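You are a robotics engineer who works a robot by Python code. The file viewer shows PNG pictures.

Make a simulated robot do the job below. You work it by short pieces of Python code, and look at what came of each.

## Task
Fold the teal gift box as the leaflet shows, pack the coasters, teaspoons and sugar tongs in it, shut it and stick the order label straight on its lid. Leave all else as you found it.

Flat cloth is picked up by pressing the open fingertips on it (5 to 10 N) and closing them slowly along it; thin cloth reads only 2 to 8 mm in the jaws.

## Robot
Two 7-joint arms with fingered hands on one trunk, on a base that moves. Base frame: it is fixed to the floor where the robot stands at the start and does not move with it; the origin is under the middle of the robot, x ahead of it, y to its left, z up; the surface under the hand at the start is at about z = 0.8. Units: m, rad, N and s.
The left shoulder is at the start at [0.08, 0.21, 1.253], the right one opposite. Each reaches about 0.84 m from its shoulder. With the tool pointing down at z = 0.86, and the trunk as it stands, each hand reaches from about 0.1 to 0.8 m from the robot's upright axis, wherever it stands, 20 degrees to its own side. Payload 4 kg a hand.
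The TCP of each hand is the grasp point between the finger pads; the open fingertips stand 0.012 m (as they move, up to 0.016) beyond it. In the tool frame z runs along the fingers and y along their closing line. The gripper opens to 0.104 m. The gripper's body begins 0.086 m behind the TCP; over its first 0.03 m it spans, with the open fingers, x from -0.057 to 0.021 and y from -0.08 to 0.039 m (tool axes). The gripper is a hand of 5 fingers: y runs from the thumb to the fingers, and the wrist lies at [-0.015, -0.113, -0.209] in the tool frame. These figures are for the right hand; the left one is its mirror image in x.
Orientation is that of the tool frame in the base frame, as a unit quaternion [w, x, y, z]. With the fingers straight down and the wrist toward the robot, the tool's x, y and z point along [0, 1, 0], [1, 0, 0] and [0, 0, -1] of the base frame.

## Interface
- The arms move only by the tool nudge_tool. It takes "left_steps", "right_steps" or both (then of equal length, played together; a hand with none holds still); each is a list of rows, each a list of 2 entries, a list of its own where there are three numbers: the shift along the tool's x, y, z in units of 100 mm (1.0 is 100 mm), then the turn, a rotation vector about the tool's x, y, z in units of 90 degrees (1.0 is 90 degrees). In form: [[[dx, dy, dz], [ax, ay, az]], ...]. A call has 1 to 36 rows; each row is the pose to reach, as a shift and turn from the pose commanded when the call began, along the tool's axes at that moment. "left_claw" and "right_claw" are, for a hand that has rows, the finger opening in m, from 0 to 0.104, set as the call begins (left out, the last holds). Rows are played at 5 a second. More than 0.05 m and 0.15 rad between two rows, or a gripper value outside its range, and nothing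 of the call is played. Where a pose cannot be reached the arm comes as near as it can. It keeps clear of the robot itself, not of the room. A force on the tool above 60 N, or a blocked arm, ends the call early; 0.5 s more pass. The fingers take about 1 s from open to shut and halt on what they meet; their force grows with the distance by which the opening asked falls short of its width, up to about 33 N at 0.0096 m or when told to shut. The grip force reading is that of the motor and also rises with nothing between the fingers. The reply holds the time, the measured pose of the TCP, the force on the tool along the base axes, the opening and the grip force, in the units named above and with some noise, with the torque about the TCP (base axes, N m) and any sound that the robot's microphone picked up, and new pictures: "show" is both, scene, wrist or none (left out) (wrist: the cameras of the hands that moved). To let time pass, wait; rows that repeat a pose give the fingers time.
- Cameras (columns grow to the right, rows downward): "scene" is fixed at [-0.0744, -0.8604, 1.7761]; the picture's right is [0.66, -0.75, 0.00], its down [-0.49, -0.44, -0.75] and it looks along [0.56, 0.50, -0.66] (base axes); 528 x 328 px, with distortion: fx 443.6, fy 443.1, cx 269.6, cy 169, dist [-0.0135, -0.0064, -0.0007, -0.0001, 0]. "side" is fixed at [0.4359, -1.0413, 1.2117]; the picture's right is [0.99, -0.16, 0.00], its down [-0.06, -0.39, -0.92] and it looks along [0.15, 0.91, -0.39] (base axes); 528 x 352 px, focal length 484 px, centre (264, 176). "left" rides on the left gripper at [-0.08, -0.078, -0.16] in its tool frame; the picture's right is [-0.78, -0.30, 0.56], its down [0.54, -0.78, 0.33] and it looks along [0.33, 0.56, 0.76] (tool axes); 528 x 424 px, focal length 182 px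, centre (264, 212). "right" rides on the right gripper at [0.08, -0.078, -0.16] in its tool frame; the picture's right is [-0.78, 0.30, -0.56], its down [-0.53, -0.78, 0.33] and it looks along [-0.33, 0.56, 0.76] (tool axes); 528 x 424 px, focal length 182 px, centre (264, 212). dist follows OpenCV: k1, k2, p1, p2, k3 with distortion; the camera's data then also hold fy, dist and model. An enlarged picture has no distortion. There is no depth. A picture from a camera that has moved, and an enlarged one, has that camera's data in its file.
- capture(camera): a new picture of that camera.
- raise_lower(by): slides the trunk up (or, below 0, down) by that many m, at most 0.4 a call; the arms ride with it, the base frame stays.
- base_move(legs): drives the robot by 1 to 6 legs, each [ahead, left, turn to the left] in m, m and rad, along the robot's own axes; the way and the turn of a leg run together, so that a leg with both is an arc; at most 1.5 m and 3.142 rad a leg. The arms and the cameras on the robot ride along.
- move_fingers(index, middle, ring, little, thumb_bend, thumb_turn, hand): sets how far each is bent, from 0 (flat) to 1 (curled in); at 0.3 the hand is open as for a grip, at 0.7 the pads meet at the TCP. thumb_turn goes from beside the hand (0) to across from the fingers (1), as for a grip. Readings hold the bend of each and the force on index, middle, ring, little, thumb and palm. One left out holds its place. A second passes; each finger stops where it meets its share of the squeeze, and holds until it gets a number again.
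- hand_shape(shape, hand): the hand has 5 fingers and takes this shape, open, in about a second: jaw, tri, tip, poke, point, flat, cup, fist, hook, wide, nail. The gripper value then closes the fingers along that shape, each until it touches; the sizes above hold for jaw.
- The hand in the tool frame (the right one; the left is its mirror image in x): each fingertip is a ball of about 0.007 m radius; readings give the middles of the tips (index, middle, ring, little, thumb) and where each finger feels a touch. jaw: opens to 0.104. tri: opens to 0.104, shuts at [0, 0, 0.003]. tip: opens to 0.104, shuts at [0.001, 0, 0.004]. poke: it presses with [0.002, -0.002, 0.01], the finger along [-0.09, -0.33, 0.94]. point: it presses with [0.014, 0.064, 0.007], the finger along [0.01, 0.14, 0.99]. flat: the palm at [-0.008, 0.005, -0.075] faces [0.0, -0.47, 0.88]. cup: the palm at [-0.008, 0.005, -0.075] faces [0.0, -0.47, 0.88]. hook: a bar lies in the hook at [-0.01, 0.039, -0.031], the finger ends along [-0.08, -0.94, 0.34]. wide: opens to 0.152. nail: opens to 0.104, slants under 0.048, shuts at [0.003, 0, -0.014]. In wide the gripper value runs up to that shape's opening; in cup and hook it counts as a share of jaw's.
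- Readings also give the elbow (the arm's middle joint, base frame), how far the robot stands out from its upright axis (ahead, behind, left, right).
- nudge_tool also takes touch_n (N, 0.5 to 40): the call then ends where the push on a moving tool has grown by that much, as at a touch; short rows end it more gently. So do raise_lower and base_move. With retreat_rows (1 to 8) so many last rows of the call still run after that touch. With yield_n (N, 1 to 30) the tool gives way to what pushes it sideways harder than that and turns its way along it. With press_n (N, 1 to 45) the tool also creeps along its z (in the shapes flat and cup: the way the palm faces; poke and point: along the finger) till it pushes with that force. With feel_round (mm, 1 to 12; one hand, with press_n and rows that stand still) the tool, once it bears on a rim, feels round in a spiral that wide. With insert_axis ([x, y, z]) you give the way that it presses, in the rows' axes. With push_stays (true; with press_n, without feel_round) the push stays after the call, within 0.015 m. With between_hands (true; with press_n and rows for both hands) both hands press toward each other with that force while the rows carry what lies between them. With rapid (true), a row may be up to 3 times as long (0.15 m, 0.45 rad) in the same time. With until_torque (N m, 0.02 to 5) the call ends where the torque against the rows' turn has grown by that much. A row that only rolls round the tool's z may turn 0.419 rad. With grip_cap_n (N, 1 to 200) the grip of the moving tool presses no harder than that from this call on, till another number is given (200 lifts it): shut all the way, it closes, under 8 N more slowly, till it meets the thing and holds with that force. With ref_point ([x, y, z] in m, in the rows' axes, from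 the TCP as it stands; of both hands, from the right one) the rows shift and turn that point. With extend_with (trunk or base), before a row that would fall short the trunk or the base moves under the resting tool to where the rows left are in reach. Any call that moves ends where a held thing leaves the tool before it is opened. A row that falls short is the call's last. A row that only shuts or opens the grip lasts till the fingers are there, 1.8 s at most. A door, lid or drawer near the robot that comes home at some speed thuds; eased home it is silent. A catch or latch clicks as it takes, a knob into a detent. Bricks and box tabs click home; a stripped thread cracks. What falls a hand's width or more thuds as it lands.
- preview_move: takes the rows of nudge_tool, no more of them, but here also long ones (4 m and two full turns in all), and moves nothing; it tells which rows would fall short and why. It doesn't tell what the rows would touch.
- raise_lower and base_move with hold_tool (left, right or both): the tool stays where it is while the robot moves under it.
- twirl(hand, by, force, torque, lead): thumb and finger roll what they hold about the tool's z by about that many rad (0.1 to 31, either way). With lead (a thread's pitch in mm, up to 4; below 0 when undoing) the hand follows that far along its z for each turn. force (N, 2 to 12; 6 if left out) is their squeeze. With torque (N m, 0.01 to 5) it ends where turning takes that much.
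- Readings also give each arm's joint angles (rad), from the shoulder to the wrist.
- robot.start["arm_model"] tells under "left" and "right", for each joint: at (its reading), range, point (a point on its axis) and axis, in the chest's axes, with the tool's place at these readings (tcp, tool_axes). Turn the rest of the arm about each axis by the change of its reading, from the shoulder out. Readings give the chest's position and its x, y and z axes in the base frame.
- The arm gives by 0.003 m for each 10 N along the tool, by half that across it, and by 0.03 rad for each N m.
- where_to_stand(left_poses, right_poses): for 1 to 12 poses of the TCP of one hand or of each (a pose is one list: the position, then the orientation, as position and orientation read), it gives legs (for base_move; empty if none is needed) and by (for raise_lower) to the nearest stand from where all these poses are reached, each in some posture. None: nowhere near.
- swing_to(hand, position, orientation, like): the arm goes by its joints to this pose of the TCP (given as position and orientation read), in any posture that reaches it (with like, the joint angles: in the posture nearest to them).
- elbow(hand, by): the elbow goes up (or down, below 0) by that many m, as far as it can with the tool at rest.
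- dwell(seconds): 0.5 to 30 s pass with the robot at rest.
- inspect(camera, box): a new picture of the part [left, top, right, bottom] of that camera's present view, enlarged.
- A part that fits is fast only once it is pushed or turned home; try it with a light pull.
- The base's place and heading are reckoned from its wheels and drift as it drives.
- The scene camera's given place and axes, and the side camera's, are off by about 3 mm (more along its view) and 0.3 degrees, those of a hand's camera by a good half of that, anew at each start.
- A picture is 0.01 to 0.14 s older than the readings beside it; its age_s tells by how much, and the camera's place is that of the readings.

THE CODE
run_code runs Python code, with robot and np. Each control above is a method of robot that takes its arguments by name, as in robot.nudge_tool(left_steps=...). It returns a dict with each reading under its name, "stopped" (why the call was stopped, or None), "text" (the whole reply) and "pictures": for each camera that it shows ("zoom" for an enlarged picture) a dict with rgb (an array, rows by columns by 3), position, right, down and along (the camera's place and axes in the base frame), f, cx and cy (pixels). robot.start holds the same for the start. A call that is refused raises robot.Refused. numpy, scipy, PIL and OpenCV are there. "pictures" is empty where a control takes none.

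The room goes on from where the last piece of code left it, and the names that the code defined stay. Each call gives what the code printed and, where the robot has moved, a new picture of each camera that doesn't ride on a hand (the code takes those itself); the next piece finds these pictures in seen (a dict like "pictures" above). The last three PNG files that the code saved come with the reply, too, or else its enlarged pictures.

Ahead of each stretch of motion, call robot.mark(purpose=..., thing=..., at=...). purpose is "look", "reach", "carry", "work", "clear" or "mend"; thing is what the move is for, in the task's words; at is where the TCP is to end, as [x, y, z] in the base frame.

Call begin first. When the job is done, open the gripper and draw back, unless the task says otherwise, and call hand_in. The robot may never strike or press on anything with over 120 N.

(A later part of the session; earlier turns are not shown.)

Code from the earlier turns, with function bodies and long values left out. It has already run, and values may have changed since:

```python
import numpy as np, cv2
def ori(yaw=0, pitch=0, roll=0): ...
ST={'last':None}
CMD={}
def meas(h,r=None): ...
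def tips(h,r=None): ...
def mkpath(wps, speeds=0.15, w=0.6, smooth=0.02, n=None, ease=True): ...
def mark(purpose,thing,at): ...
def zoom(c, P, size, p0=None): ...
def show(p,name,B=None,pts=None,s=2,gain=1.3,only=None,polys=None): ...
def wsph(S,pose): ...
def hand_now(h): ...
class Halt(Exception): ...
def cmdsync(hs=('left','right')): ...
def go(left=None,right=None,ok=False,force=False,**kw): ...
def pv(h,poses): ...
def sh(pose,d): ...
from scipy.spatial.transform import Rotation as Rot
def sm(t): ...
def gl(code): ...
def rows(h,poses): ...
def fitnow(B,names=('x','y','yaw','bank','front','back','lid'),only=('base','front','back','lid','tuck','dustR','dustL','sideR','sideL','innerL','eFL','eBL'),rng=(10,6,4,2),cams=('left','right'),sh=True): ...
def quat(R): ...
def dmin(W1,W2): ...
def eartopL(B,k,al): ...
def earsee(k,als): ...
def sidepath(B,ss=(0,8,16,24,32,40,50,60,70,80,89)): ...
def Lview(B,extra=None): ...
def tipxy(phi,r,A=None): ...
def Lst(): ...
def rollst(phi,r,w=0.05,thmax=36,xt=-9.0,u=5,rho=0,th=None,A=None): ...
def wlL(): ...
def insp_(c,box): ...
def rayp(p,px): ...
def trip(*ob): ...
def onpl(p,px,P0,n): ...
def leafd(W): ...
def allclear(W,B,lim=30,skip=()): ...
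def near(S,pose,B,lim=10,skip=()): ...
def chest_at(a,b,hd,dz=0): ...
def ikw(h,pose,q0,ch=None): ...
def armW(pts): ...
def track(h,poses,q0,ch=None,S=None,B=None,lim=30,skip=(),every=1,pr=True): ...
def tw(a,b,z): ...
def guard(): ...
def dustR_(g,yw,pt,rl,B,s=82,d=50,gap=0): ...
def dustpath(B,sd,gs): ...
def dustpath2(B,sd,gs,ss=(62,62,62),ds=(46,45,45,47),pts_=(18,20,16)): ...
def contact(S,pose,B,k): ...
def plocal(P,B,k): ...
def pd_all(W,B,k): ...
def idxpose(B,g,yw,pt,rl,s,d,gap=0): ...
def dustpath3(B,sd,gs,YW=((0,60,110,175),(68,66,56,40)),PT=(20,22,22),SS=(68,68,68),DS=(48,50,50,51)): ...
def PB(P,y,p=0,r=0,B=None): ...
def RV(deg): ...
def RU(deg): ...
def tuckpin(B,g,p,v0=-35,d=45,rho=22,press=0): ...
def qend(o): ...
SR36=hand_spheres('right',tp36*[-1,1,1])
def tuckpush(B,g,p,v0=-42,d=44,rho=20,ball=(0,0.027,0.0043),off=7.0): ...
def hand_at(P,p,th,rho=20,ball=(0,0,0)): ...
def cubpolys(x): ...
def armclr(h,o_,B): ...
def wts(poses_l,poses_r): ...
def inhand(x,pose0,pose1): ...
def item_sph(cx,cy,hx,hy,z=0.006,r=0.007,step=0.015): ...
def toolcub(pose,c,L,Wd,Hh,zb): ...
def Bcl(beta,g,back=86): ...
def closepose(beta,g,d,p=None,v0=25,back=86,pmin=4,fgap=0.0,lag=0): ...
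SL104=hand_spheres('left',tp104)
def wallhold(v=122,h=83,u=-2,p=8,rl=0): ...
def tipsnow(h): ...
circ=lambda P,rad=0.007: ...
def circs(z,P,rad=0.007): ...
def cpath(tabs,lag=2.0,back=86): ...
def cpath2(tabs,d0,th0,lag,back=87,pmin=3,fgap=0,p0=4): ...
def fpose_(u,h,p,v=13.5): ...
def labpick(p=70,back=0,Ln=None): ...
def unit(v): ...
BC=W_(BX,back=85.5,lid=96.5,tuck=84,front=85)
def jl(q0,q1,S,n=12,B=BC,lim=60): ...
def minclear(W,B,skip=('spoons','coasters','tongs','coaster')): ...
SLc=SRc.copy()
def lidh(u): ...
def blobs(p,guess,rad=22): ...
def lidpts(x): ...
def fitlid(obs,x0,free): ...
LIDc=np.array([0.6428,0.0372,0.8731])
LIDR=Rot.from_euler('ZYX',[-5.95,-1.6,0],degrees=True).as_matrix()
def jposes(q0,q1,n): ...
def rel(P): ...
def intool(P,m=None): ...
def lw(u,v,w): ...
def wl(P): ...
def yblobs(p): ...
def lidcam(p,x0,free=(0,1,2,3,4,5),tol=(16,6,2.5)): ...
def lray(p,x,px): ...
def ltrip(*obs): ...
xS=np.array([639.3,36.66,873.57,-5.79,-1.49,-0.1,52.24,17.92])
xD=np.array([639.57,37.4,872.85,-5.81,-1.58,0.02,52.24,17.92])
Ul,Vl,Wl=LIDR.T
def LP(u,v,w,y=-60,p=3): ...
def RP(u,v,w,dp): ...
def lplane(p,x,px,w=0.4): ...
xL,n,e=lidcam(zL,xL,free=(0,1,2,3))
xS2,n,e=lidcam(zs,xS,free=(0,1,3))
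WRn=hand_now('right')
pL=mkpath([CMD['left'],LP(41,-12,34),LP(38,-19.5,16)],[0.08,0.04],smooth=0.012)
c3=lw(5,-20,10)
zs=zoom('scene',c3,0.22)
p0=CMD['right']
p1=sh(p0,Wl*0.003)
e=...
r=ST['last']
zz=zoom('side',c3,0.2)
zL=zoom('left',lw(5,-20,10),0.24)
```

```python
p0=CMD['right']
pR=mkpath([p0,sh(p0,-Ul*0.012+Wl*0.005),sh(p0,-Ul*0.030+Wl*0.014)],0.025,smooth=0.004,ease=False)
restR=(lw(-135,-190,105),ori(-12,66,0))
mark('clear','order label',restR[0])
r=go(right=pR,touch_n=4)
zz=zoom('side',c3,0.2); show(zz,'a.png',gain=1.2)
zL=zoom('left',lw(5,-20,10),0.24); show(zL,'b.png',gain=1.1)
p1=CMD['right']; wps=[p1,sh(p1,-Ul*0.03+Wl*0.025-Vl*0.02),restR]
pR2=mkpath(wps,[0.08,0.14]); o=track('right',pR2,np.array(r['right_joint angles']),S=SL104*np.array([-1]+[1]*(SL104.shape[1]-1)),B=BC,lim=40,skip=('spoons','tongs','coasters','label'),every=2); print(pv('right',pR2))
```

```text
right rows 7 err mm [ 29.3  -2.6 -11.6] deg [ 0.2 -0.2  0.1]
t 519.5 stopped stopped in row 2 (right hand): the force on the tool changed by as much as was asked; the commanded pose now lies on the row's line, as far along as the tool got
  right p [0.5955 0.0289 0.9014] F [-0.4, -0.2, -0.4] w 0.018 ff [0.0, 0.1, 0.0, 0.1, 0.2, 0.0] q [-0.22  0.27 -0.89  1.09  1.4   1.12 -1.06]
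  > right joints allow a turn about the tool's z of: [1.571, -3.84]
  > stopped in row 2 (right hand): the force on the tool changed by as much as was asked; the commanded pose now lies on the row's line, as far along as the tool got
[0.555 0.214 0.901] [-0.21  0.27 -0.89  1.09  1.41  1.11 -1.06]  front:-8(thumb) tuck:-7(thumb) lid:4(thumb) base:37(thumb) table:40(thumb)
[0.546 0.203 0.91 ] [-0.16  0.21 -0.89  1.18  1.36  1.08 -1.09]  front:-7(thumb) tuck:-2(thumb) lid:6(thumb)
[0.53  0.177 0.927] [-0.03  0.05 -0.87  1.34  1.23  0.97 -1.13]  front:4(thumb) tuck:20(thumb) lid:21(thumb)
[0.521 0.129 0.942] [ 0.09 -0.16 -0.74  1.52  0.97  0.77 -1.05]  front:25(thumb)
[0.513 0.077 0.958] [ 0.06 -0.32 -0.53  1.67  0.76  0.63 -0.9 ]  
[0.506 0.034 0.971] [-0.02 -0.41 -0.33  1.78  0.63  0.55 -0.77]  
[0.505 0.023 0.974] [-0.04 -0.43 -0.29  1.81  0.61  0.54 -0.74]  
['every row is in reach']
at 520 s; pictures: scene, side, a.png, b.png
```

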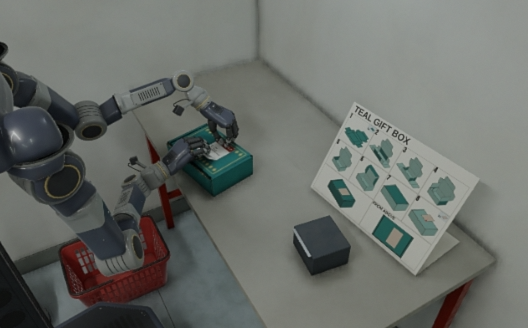

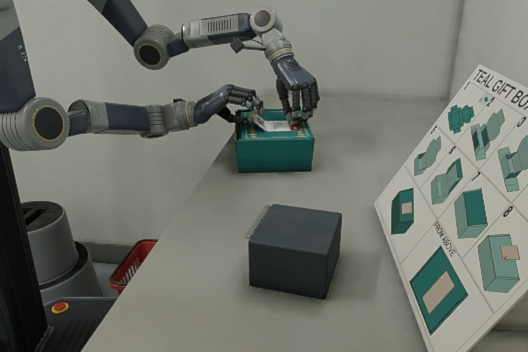

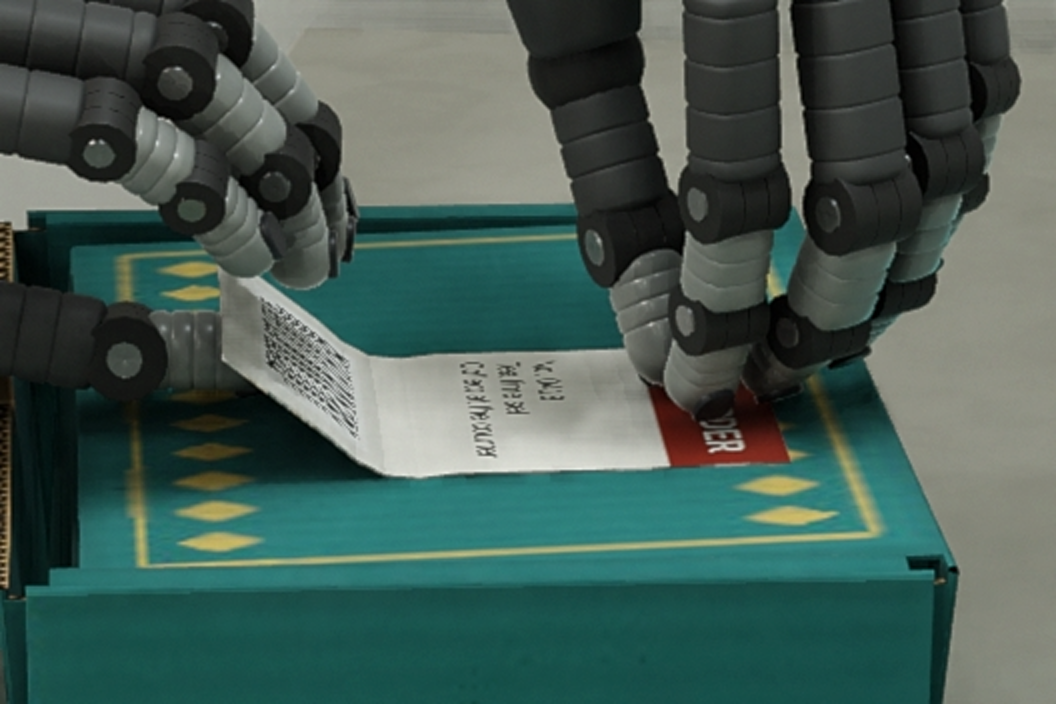

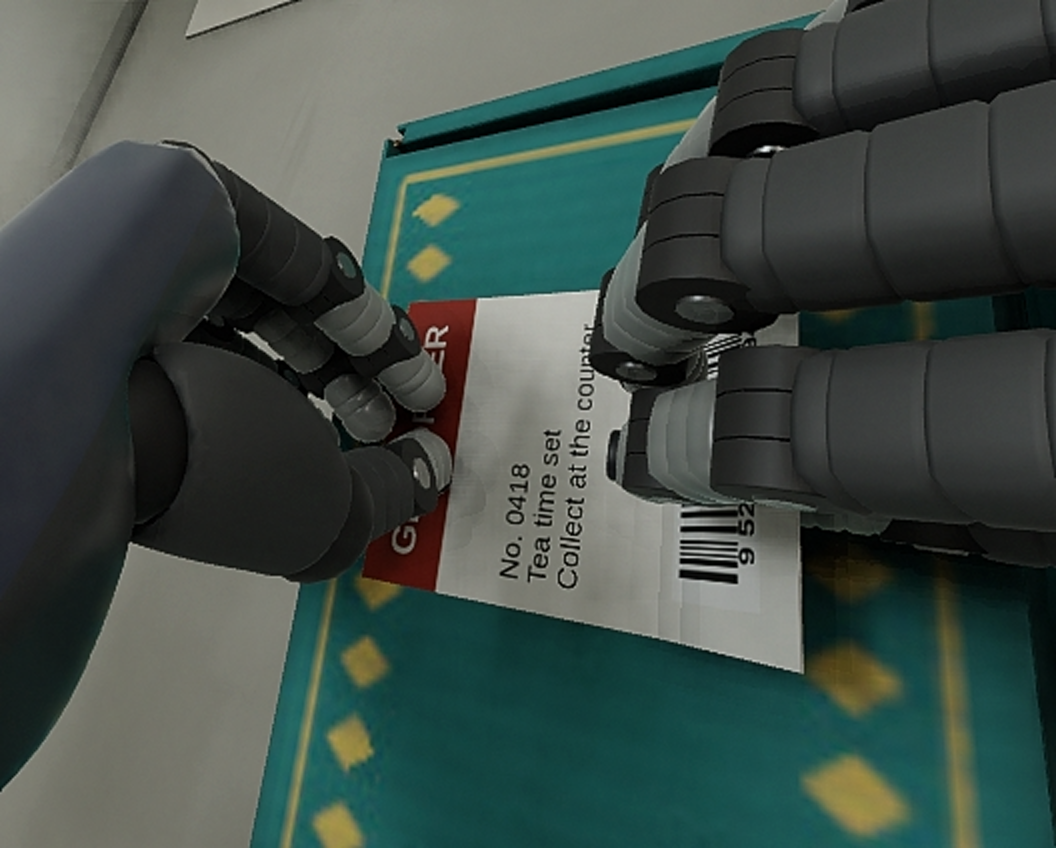

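```python
r=ST['last']; print(r['text'][:2600])
zR=zoom('right',lw(-55,-14,10),0.14); show(zR,'a.png',gain=1.5)
zz=zoom('side',lw(-60,-14,10),0.15); show(zz,'b.png',gain=1.5)
zs=zoom('scene',lw(-20,-14,10),0.3); show(zs,'c.png',gain=1.3)
zf=zoom('side',lw(0,0,0),0.25)
x1,n,e=lidcam(zf,xD,free=(0,3),tol=(30,8,3)); print(np.round(x1[:6],2),n,e)
x2,n,e=lidcam(zs,xS,free=(0,1,3),tol=(22,8,3)); print(np.round(x2[:6],2),n,e)
```

```text
time: 519.5
left_position: [0.6769, 0.0123, 0.8886]
left_orientation: [0.031, 0.978, 0.205, 0.017]
left_ft_force: [-1.5, -0.5, 4.9]
left_still pressing with: 6
left_moment: [0.03, 0.1, 0.04]
left_grip_width: 0.004
left_grip_force: 0.1
left_shape: wide
left_bend: [0.68, 0.68, 0.69, 0.69, 0.68, 1.0]
left_finger forces: [0.1, 0.0, 0.0, 0.0, 4.5, 0.1]
left_fingertips: [[-0.0052, 0.0089, 0.0036], [0.0109, 0.009, 0.0041], [0.0274, 0.0084, 0.001], [0.0427, 0.011, -0.012], [-0.0002, -0.0093, 0.0033]]
left_touch: [-, -, -, -, [-0.0038, -0.0137, 0.013]]
left_joint angles: [0.143, 0.773, -0.454, 1.012, 0.798, -1.189, -0.808]
left_elbow: [0.3659, 0.2577, 1.0238]
right_position: [0.5955, 0.0289, 0.9014]
right_orientation: [0.384, 0.655, 0.538, 0.367]
right_ft_force: [-0.4, -0.2, -0.4]
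right_moment: [-0.03, 0.03, -0.04]
right_grip_width: 0.018
right_grip_force: 0.1
right_shape: wide
right_bend: [0.64, 0.64, 0.64, 0.64, 0.63, 1.0]
right_finger forces: [0.0, 0.1, 0.0, 0.1, 0.2, 0.0]
right_fingertips: [[0.006, 0.0151, 0.0043], [-0.0101, 0.0148, 0.004], [-0.0266, 0.0162, 0.0], [-0.0426, 0.0179, -0.0124], [-0.0002, -0.0159, 0.0031]]
right_joint angles: [-0.218, 0.269, -0.888, 1.091, 1.405, 1.122, -1.056]
right_elbow: [0.1678, -0.1732, 0.9608]
right joints allow a turn about the tool's z of: [1.571, -3.84]
trunk travel left (down, up): [-0.627, 0.213]
robot x, y, heading: [0.0545, 0.0611, -0.171]
stands out: [0.684, 0.27, 0.31, 0.287]
chest position: [0.0573, 0.0615, 1.2534]
chest axes: [[0.9853, -0.1709, -0.0017], [0.1709, 0.9853, -0.0002], [0.0017, -0.0001, 1.0]]
stopped in row 2 (right hand): the force on the tool changed by as much as was asked; the commanded pose now lies on the row's line, as far along as the tool got
[636.94  37.4  872.85  -6.4   -1.58   0.02] 7 0.393800826320246
[636.63  37.03 873.57  -6.41  -1.49  -0.1 ] 6 0.4881074216432806
at 520 s; pictures: a.png, b.png, c.png
```

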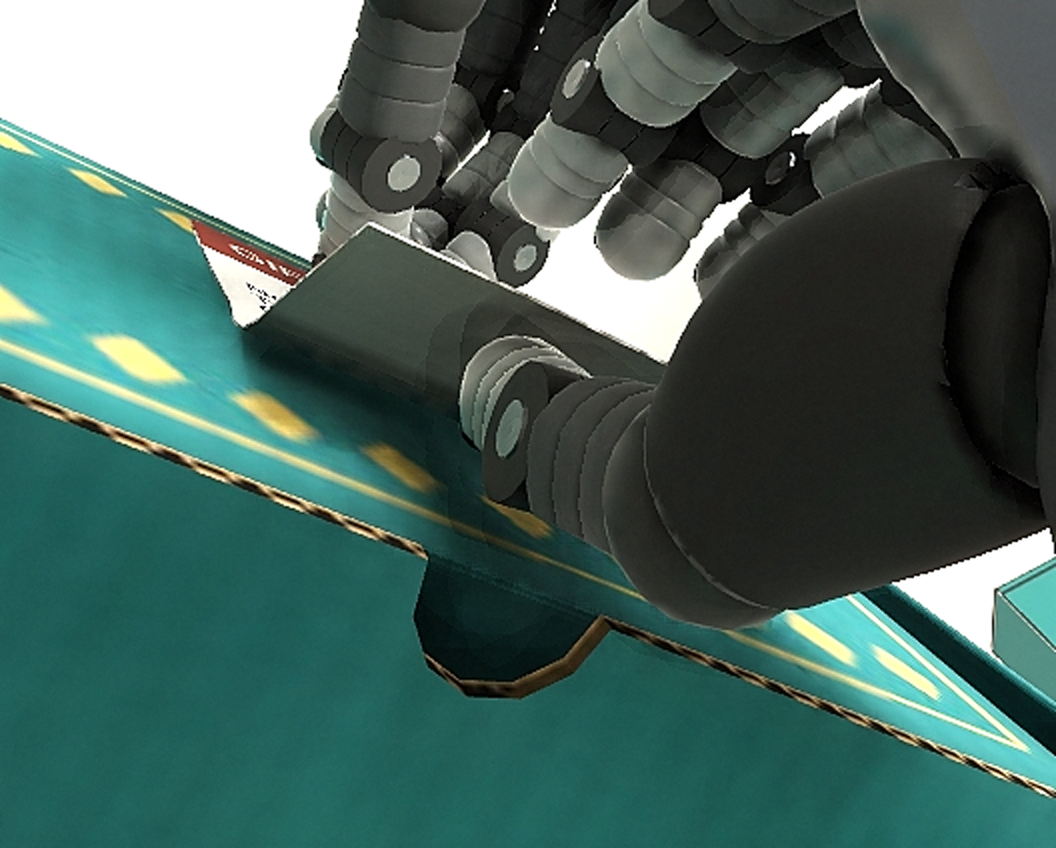

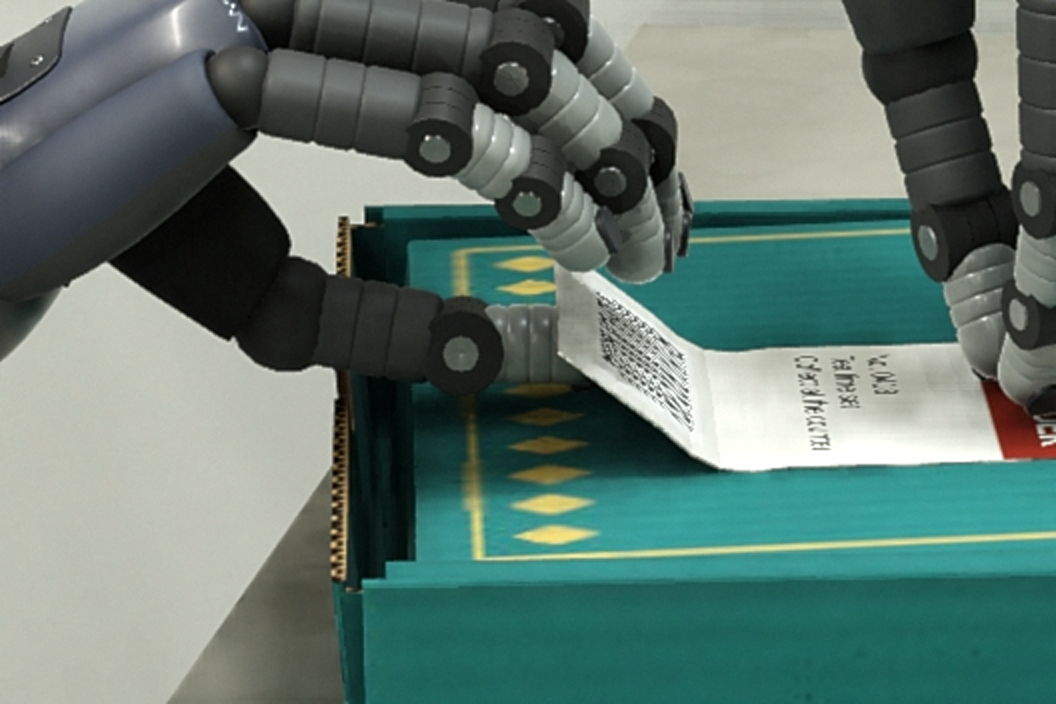

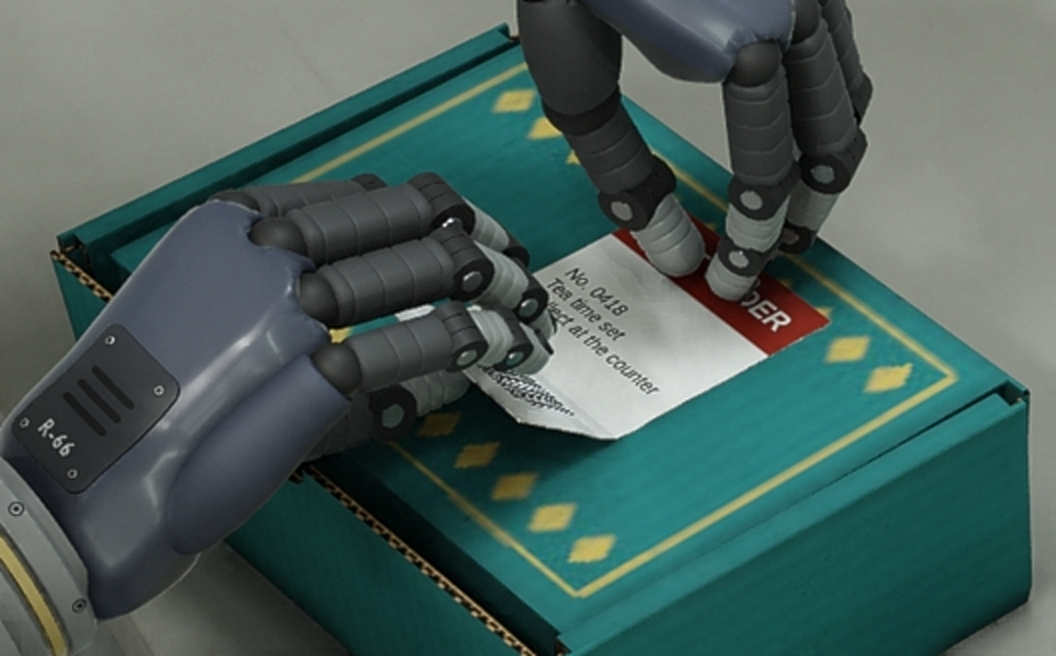

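```python
LIDc0,LIDR0=LIDc.copy(),LIDR.copy()
LIDc=LIDc0+np.array([-0.0027,0.0003,0]); LIDR=Rot.from_euler('ZYX',[-6.55,-1.6,0],degrees=True).as_matrix(); Ul,Vl,Wl=LIDR.T
xR,n,e=lidcam(zR,np.r_[LIDc*1000-[2,-1,0],-6.55,-1.6,0,52.24,17.92],free=(0,1,2),tol=(40,15,6)); print(np.round(xR[:6],2),n,e)
FRp=ltrip((zz,x1,(558,353)),(zs,x2,(463,377))); HR=ltrip((zz,x1,(720,470)),(zs,x2,(616,438))); print('FR',FRp,'hingeR',HR)
print('right tips',np.round(wl(tips('right')),1))
cmdsync(('left',)); p0=CMD['left']; print(np.round(wl(p0[0]),1),np.round(wl(meas('left')[0]),1))
WRn=hand_now('right'); u0=wl(meas('left')[0])[0]
tgt=sh(p0,Ul*(14-u0[0])/1000+Vl*(-26-u0[1])/1000); print('gap to right hand',dmin(wsph(SLc,tgt),WRn))
pL=mkpath([p0,tgt],0.025)
mark('work','order label',tgt[0])
r=go(left=pL+[pL[-1]]*2,press_n=10,push_stays=True)
print(r['left_ft_force'],r['right_ft_force'],r.get('left_touch'),r.get('right_touch')); print(np.round(wl(tips('left')),1))
zz=zoom('side',lw(-10,-14,10),0.22); show(zz,'a.png',gain=1.3)
x1,n,e=lidcam(zz,x1,free=(0,2,3,4),tol=(30,8,3)); print(np.round(x1[:6],2),n,e)
zR=zoom('right',lw(-55,-14,10),0.14); show(zR,'b.png',gain=1.5)
```

```text
[636.87  39.22 872.84  -6.55  -1.6    0.  ] 7 1.6180421770049649
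FR (array([-47.38103247, -24.83202012,  16.22316115]), [2.2, 2.2]) hingeR (array([-19.90647787, -57.9177194 ,   0.62755869]), [0.2, 0.2])
right tips [[-31.5  -8.8  41.3]
 [-32.6 -24.9  40.1]
 [-36.2 -41.4  42.1]
 [-47.  -57.4  48.2]
 [-47.1 -12.6  14. ]]
[[ 40.8 -19.6  10.9]] [[ 39.9 -20.8  14.4]]
gap to right hand 21.74645209804986
left rows 24 err mm [ 2.5 -0.2  2.8] deg [-0.3 -0.6 -0. ]
t 524.8 stopped None
  left p [0.6543 0.0111 0.8872] F [2.1, -0.5, 11.7] w 0.0022 ff [0.0, 0.0, 0.1, 0.0, 11.6, 0.1] q [ 0.16  0.7  -0.47  1.14  0.76 -1.21 -0.76]
  > left joints allow a turn about the tool's z of: [1.047, -2.793]
[2.1, -0.5, 11.7] [-0.3, -0.3, -0.3] [None, None, None, None, [-0.0019, -0.0149, 0.0117]] None
[[ 17.6 -35.1  10.5]
 [ 31.6 -27.   10.1]
 [ 45.4 -18.   13.3]
 [ 59.4 -11.9  26.6]
 [ 12.8 -16.9   9.8]]
[636.92  37.4  872.8   -6.44  -1.7    0.02] 7 0.4280695527547684
at 525 s; pictures: scene, side, a.png, b.png
```

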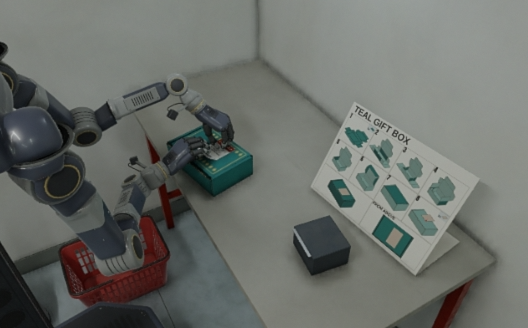

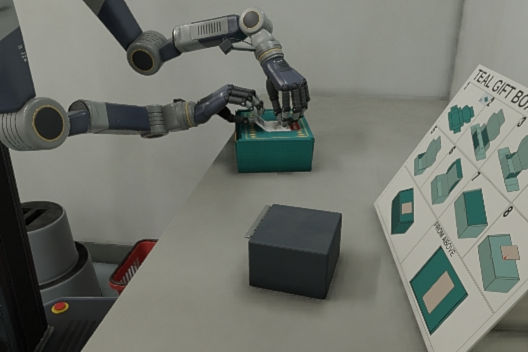

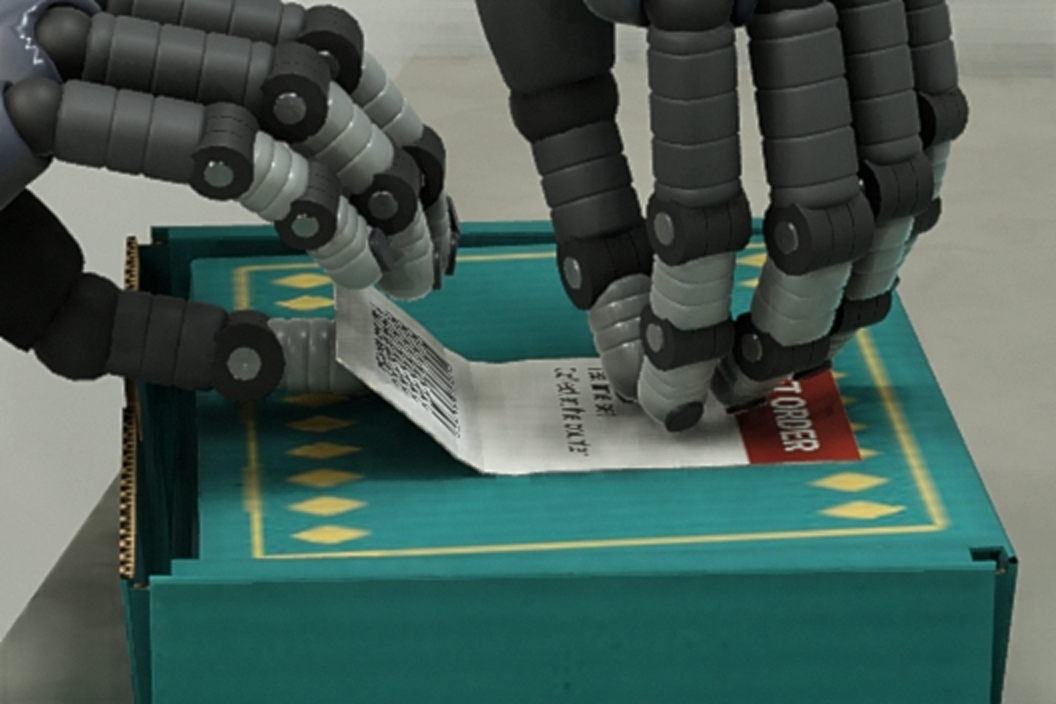

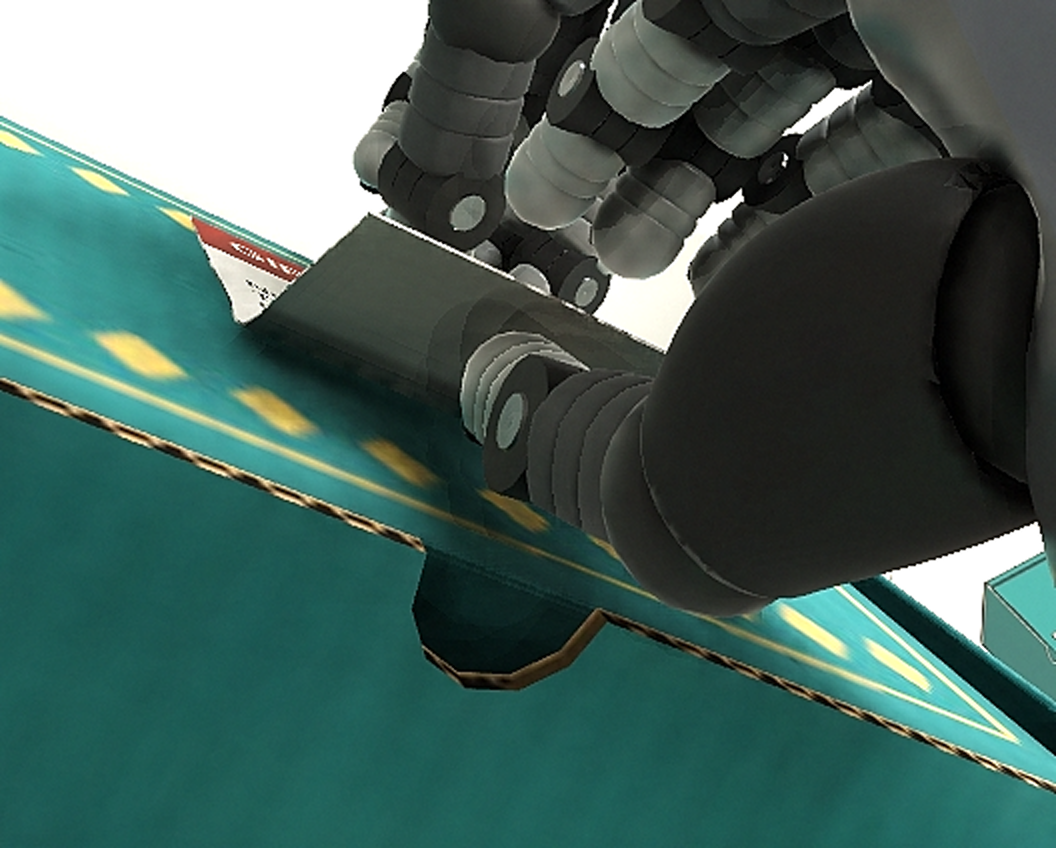

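```python
cmdsync(('right',)); p0=CMD['right']
pR=mkpath([p0,sh(p0,-Ul*0.008+Wl*0.000),sh(p0,-Ul*0.016+Wl*0.005),sh(p0,-Ul*0.028+Wl*0.014)],0.02,smooth=0.003,ease=False)
mark('clear','order label',restR[0])
r=go(right=pR,touch_n=7)
print(r['left_ft_force'],r.get('right_touch'))
zz=zoom('side',lw(-10,-14,10),0.22); show(zz,'a.png',gain=1.3)
x1,n,e=lidcam(zz,x1,free=(0,2,3,4),tol=(30,8,3)); print(np.round(x1[:6],2),n,e)
zR=zoom('right',lw(-45,-14,10),0.16); show(zR,'b.png',gain=1.5)
```

```text
right rows 9 err mm [-1.1  0.4 -0.3] deg [ 0.2 -0.2  0. ]
t 526.9 stopped None
  right p [0.566  0.0321 0.9132] F [0.3, -0.4, 0.0] w 0.0168 ff [0.0, 0.0, 0.0, 0.0, 0.0, 0.0] q [-0.19  0.18 -0.89  1.22  1.36  1.12 -1.13]
  > right joints allow a turn about the tool's z of: [1.396, -3.84]
[2.6, -1.2, 9.6] None
[636.92  37.4  872.81  -6.44  -1.7    0.02] 8 0.33333865040034666
at 527 s; pictures: scene, side, a.png, b.png
```

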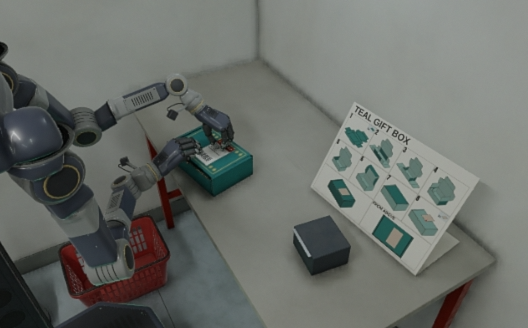

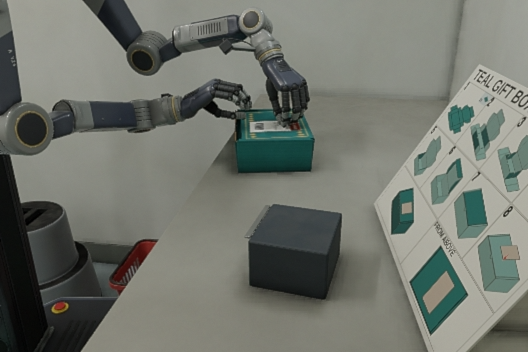

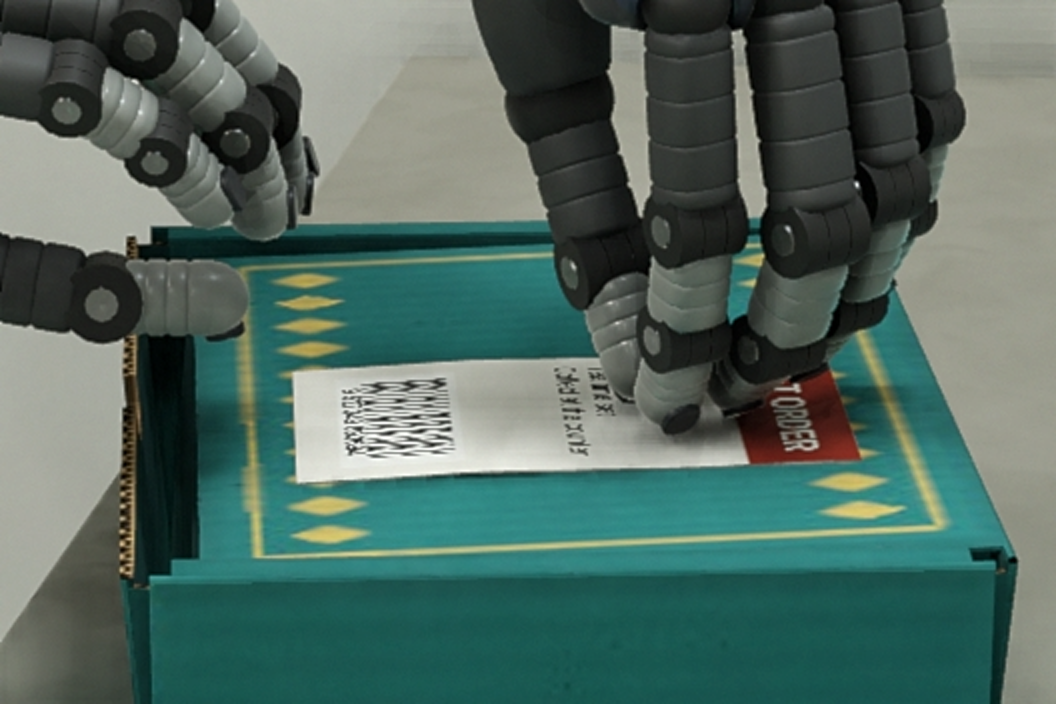

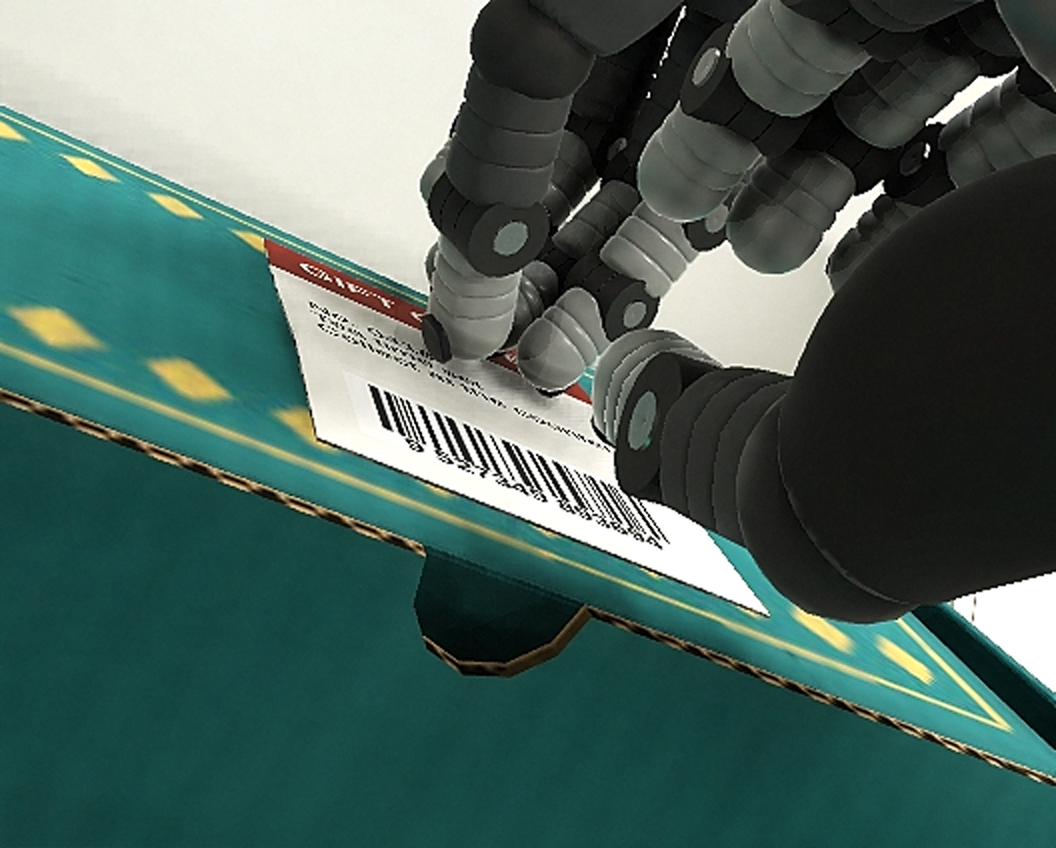

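```python
p1=CMD['right']
midR=(lw(-125,-130,95),ori(-10,65,0))
pR=mkpath([p1,sh(p1,-Ul*0.018+Wl*0.022-Vl*0.015),midR],[0.08,0.13])
o=track('right',pR,np.array(ST['last']['right_joint angles']),S=SR36,B=BC,lim=30,skip=('spoons','tongs','coasters','label'),every=3)
WRe=np.vstack([armW(o[-1][2]),wsph(SR36,midR)])
mLn=meas('left'); ctc=wl(mLn[0]+mLn[1]@np.array([-0.0019,-0.0149,0.0117]))[0]; print('contact',np.round(ctc,1))
route=[(-20,-18),(-45,-18.5),(-45,-46),(45,-47.5),(45,5.5),(-45,7)]
def wipe(p0,ctc,route): return [p0]+[sh(p0,(Ul*(u-ctc[0])+Vl*(v-ctc[1]))/1000) for u,v in route]
w_=wipe(CMD['left'],ctc,route); oo=track('left',w_,np.array(ST['last']['left_joint angles']),pr=False)
print('gap',[round(dmin(np.vstack([armW(x[2]),wsph(SLc,p_)]),WRe)) for p_,x in zip(w_,oo)],pv('right',pR))
mark('clear','order label',midR[0])
r=go(right=pR)
cmdsync(('left',)); mLn=meas('left'); ctc=wl(mLn[0]+mLn[1]@np.array([-0.0019,-0.0149,0.0117]))[0]
pL=mkpath(wipe(CMD['left'],ctc,route),0.055,smooth=0.004); print(len(pL),np.round(ctc,1),pv('left',pL))
print(np.round([wl(p_[0]-CMD['left'][0]+LIDc)[0]+ctc for p_ in pL],0).tolist())
```

```text
[0.528 0.208 0.914] [-0.19  0.18 -0.89  1.21  1.37  1.11 -1.13]  front:10(thumb) lid:15(thumb) tuck:15(thumb)
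[0.516 0.188 0.931] [-0.1   0.06 -0.87  1.35  1.28  1.02 -1.17]  front:27(thumb)
[0.504 0.128 0.952] [ 0.02 -0.21 -0.69  1.59  0.97  0.76 -1.1 ]  
[0.498 0.086 0.964] [-0.02 -0.34 -0.5   1.71  0.81  0.64 -0.99]  
[0.497 0.084 0.965] [-0.03 -0.34 -0.5   1.72  0.81  0.64 -0.98]  
contact [  9.  -15.    2.2]
gap [109, 101, 89, 68, 94, 140, 108] ['every row is in reach']
right rows 11 err mm [ 0.9 -0.2  0.1] deg [0.  0.3 0.1]
t 529.4 stopped None
  right p [ 0.4994 -0.0773  0.9647] F [-0.4, -0.4, 0.2] w 0.0168 ff [0.0, 0.0, 0.1, 0.0, 0.0, 0.0] q [-0.06 -0.35 -0.48  1.73  0.83  0.64 -1.  ]
  > right joints allow a turn about the tool's z of: [2.967, -1.92]
31 [  9.4 -14.6   2.7] ['every row is in reach']
[[6.0, -15.0, 3.0], [-4.0, -16.0, 3.0], [-14.0, -17.0, 3.0], [-25.0, -18.0, 3.0], [-36.0, -18.0, 3.0], [-44.0, -21.0, 3.0], [-45.0, -31.0, 3.0], [-45.0, -41.0, 3.0], [-39.0, -46.0, 3.0], [-28.0, -46.0, 3.0], [-17.0, -46.0, 3.0], [-7.0, -47.0, 3.0], [4.0, -47.0, 3.0], [15.0, -47.0, 3.0], [25.0, -47.0, 3.0], [36.0, -47.0, 3.0], [44.0, -45.0, 3.0], [45.0, -35.0, 3.0], [45.0, -25.0, 3.0], [45.0, -14.0, 3.0], [45.0, -3.0, 3.0], [42.0, 5.0, 3.0], [32.0, 6.0, 3.0], [22.0, 6.0, 3.0], [11.0, 6.0, 3.0], [0.0, 6.0, 3.0], [-10.0, 6.0, 3.0], [-21.0, 7.0, 3.0], [-32.0, 7.0, 3.0], [-42.0, 7.0, 3.0], [-45.0, 7.0, 3.0]]
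at 529 s; pictures: scene, side
```

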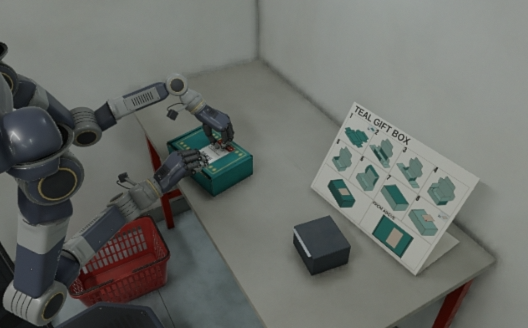

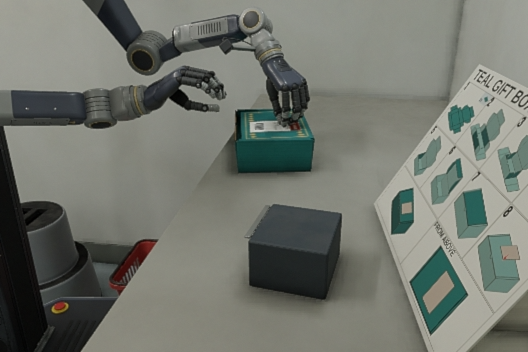

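```python
mark('work','order label',pL[-1][0])
try:
    r=go(left=pL+[pL[-1]],press_n=8)
except Halt as e:
    print('HALT',e); cmdsync(('left',))
r=ST['last']; print(r['text'][:700]); print([l for l in r['text'].split('\n') if 'sound' in l or 'press' in l or 'stop' in l])
print(np.round(wl(tips('left')),1))
zz=zoom('side',lw(0,-14,0),0.24); show(zz,'a.png',gain=1.3)
x1,n,e=lidcam(zz,x1,free=(0,2,3,4),tol=(30,8,3)); print(np.round(x1[:6],2),n,e)
zs=zoom('scene',lw(0,-14,0),0.3); show(zs,'b.png',gain=1.3)
```

```text
left rows 32 err mm [0.5 0.1 7.5] deg [-0.2 -0.3 -0. ]
t 536.0 stopped None
  left p [0.601  0.0389 0.8864] F [3.2, 0.2, 8.9] w 0.004 ff [0.0, 0.1, 0.1, 0.1, 8.6, 0.0] q [ 0.25  0.51 -0.46  1.41  0.69 -1.31 -0.76]
  > left joints allow a turn about the tool's z of: [2.269, -3.665]
time: 536.0
left_position: [0.601, 0.0389, 0.8864]
left_orientation: [0.032, 0.978, 0.206, 0.021]
left_ft_force: [3.2, 0.2, 8.9]
left_moment: [0.09, 0.02, 0.0]
left_grip_width: 0.004
left_grip_force: 0.1
left_shape: wide
left_bend: [0.68, 0.68, 0.69, 0.69, 0.68, 1.0]
left_finger forces: [0.0, 0.1, 0.1, 0.1, 8.6, 0.0]
left_fingertips: [[-0.0052, 0.0089, 0.0036], [0.0109, 0.009, 0.0041], [0.0274, 0.0084, 0.001], [0.0427, 0.011, -0.012], [-0.0004, -0.0092, 0.0034]]
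left_touch: [-, -, -, -, [-0.0043, -0.0127, 0.0121]]
left_joint angles: [0.246, 0.51, -0.459, 1.408, 0.693, -1.312, -0.757]
left_elbow: [0.3006, 0.275, 0.9848]
right_position: [0.4989, -0.0774, 0.9649]
right_orientation: [0.41, 0.647
[]
[[-38.5 -13.5  11.3]
 [-24.5  -5.5  10.8]
 [-10.7   3.5  14. ]
 [  3.4   9.6  27.2]
 [-43.5   4.5  10.5]]
[637.34  37.4  872.78  -6.43  -1.73   0.02] 10 0.7224082064738054
at 536 s; pictures: scene, side, a.png, b.png
```

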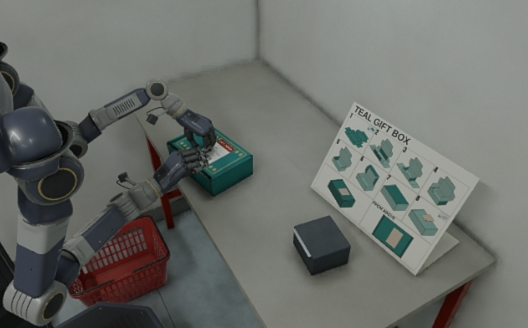

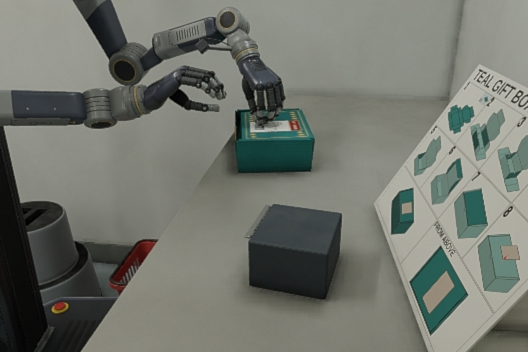

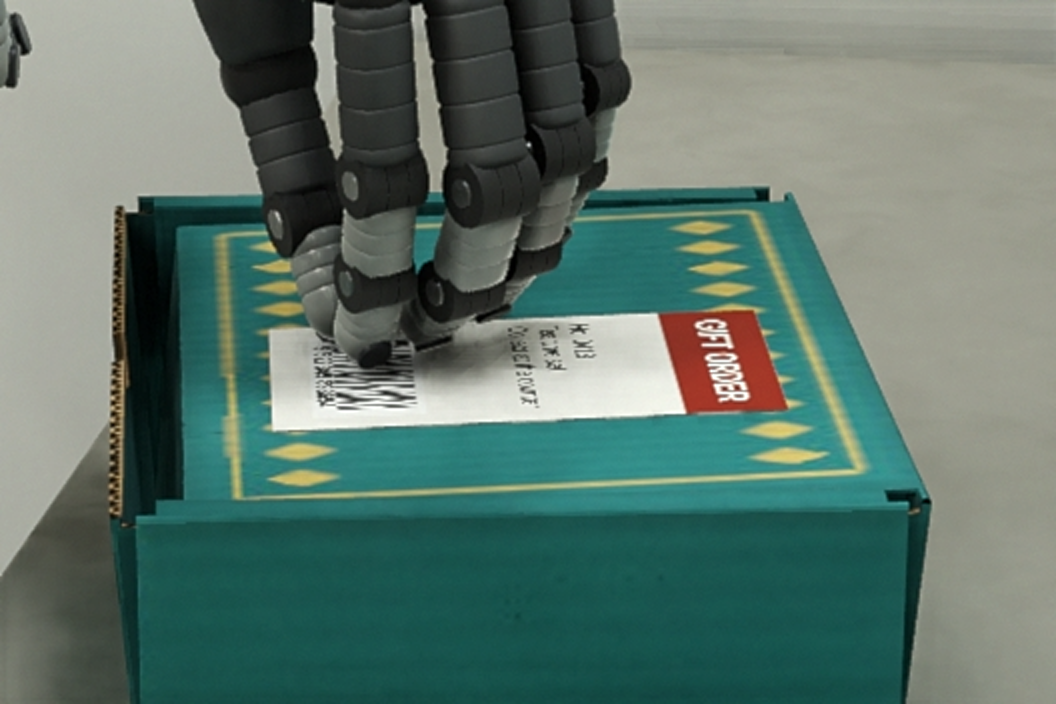

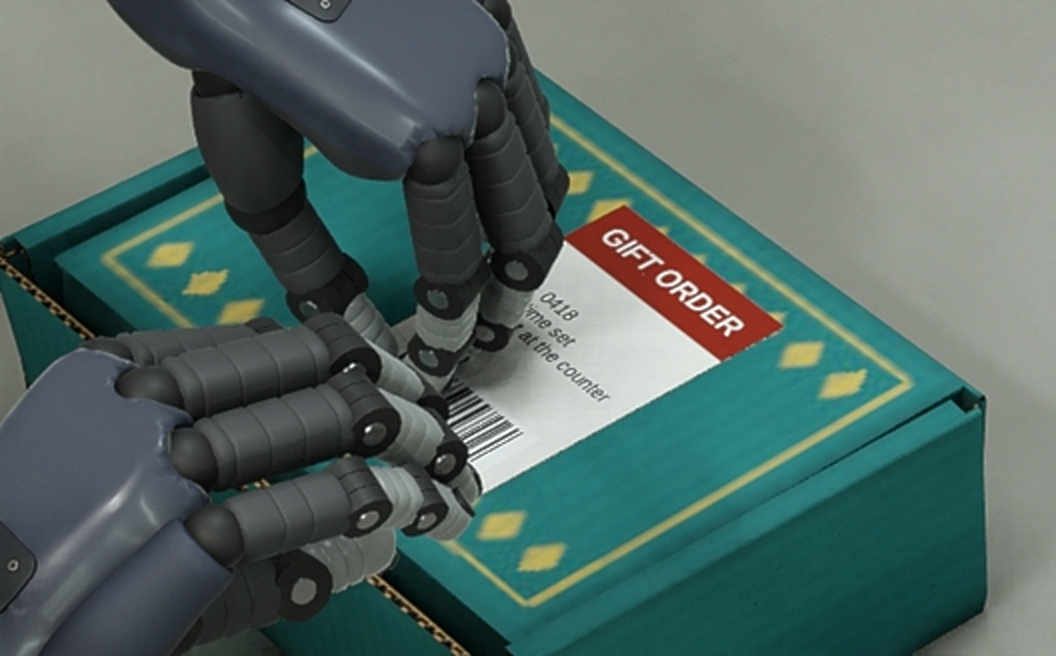

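```python
za=zoom('side',lw(0,-40,0),0.14); show(za,'a.png',gain=1.2)
zR=zoom('right',lw(-10,-25,0),0.16); show(zR,'b.png',gain=1.2)
zL=zoom('left',lw(-20,-20,0),0.2); show(zL,'c.png',gain=1.2)
```

```text
at 536 s; pictures: a.png, b.png, c.png
```

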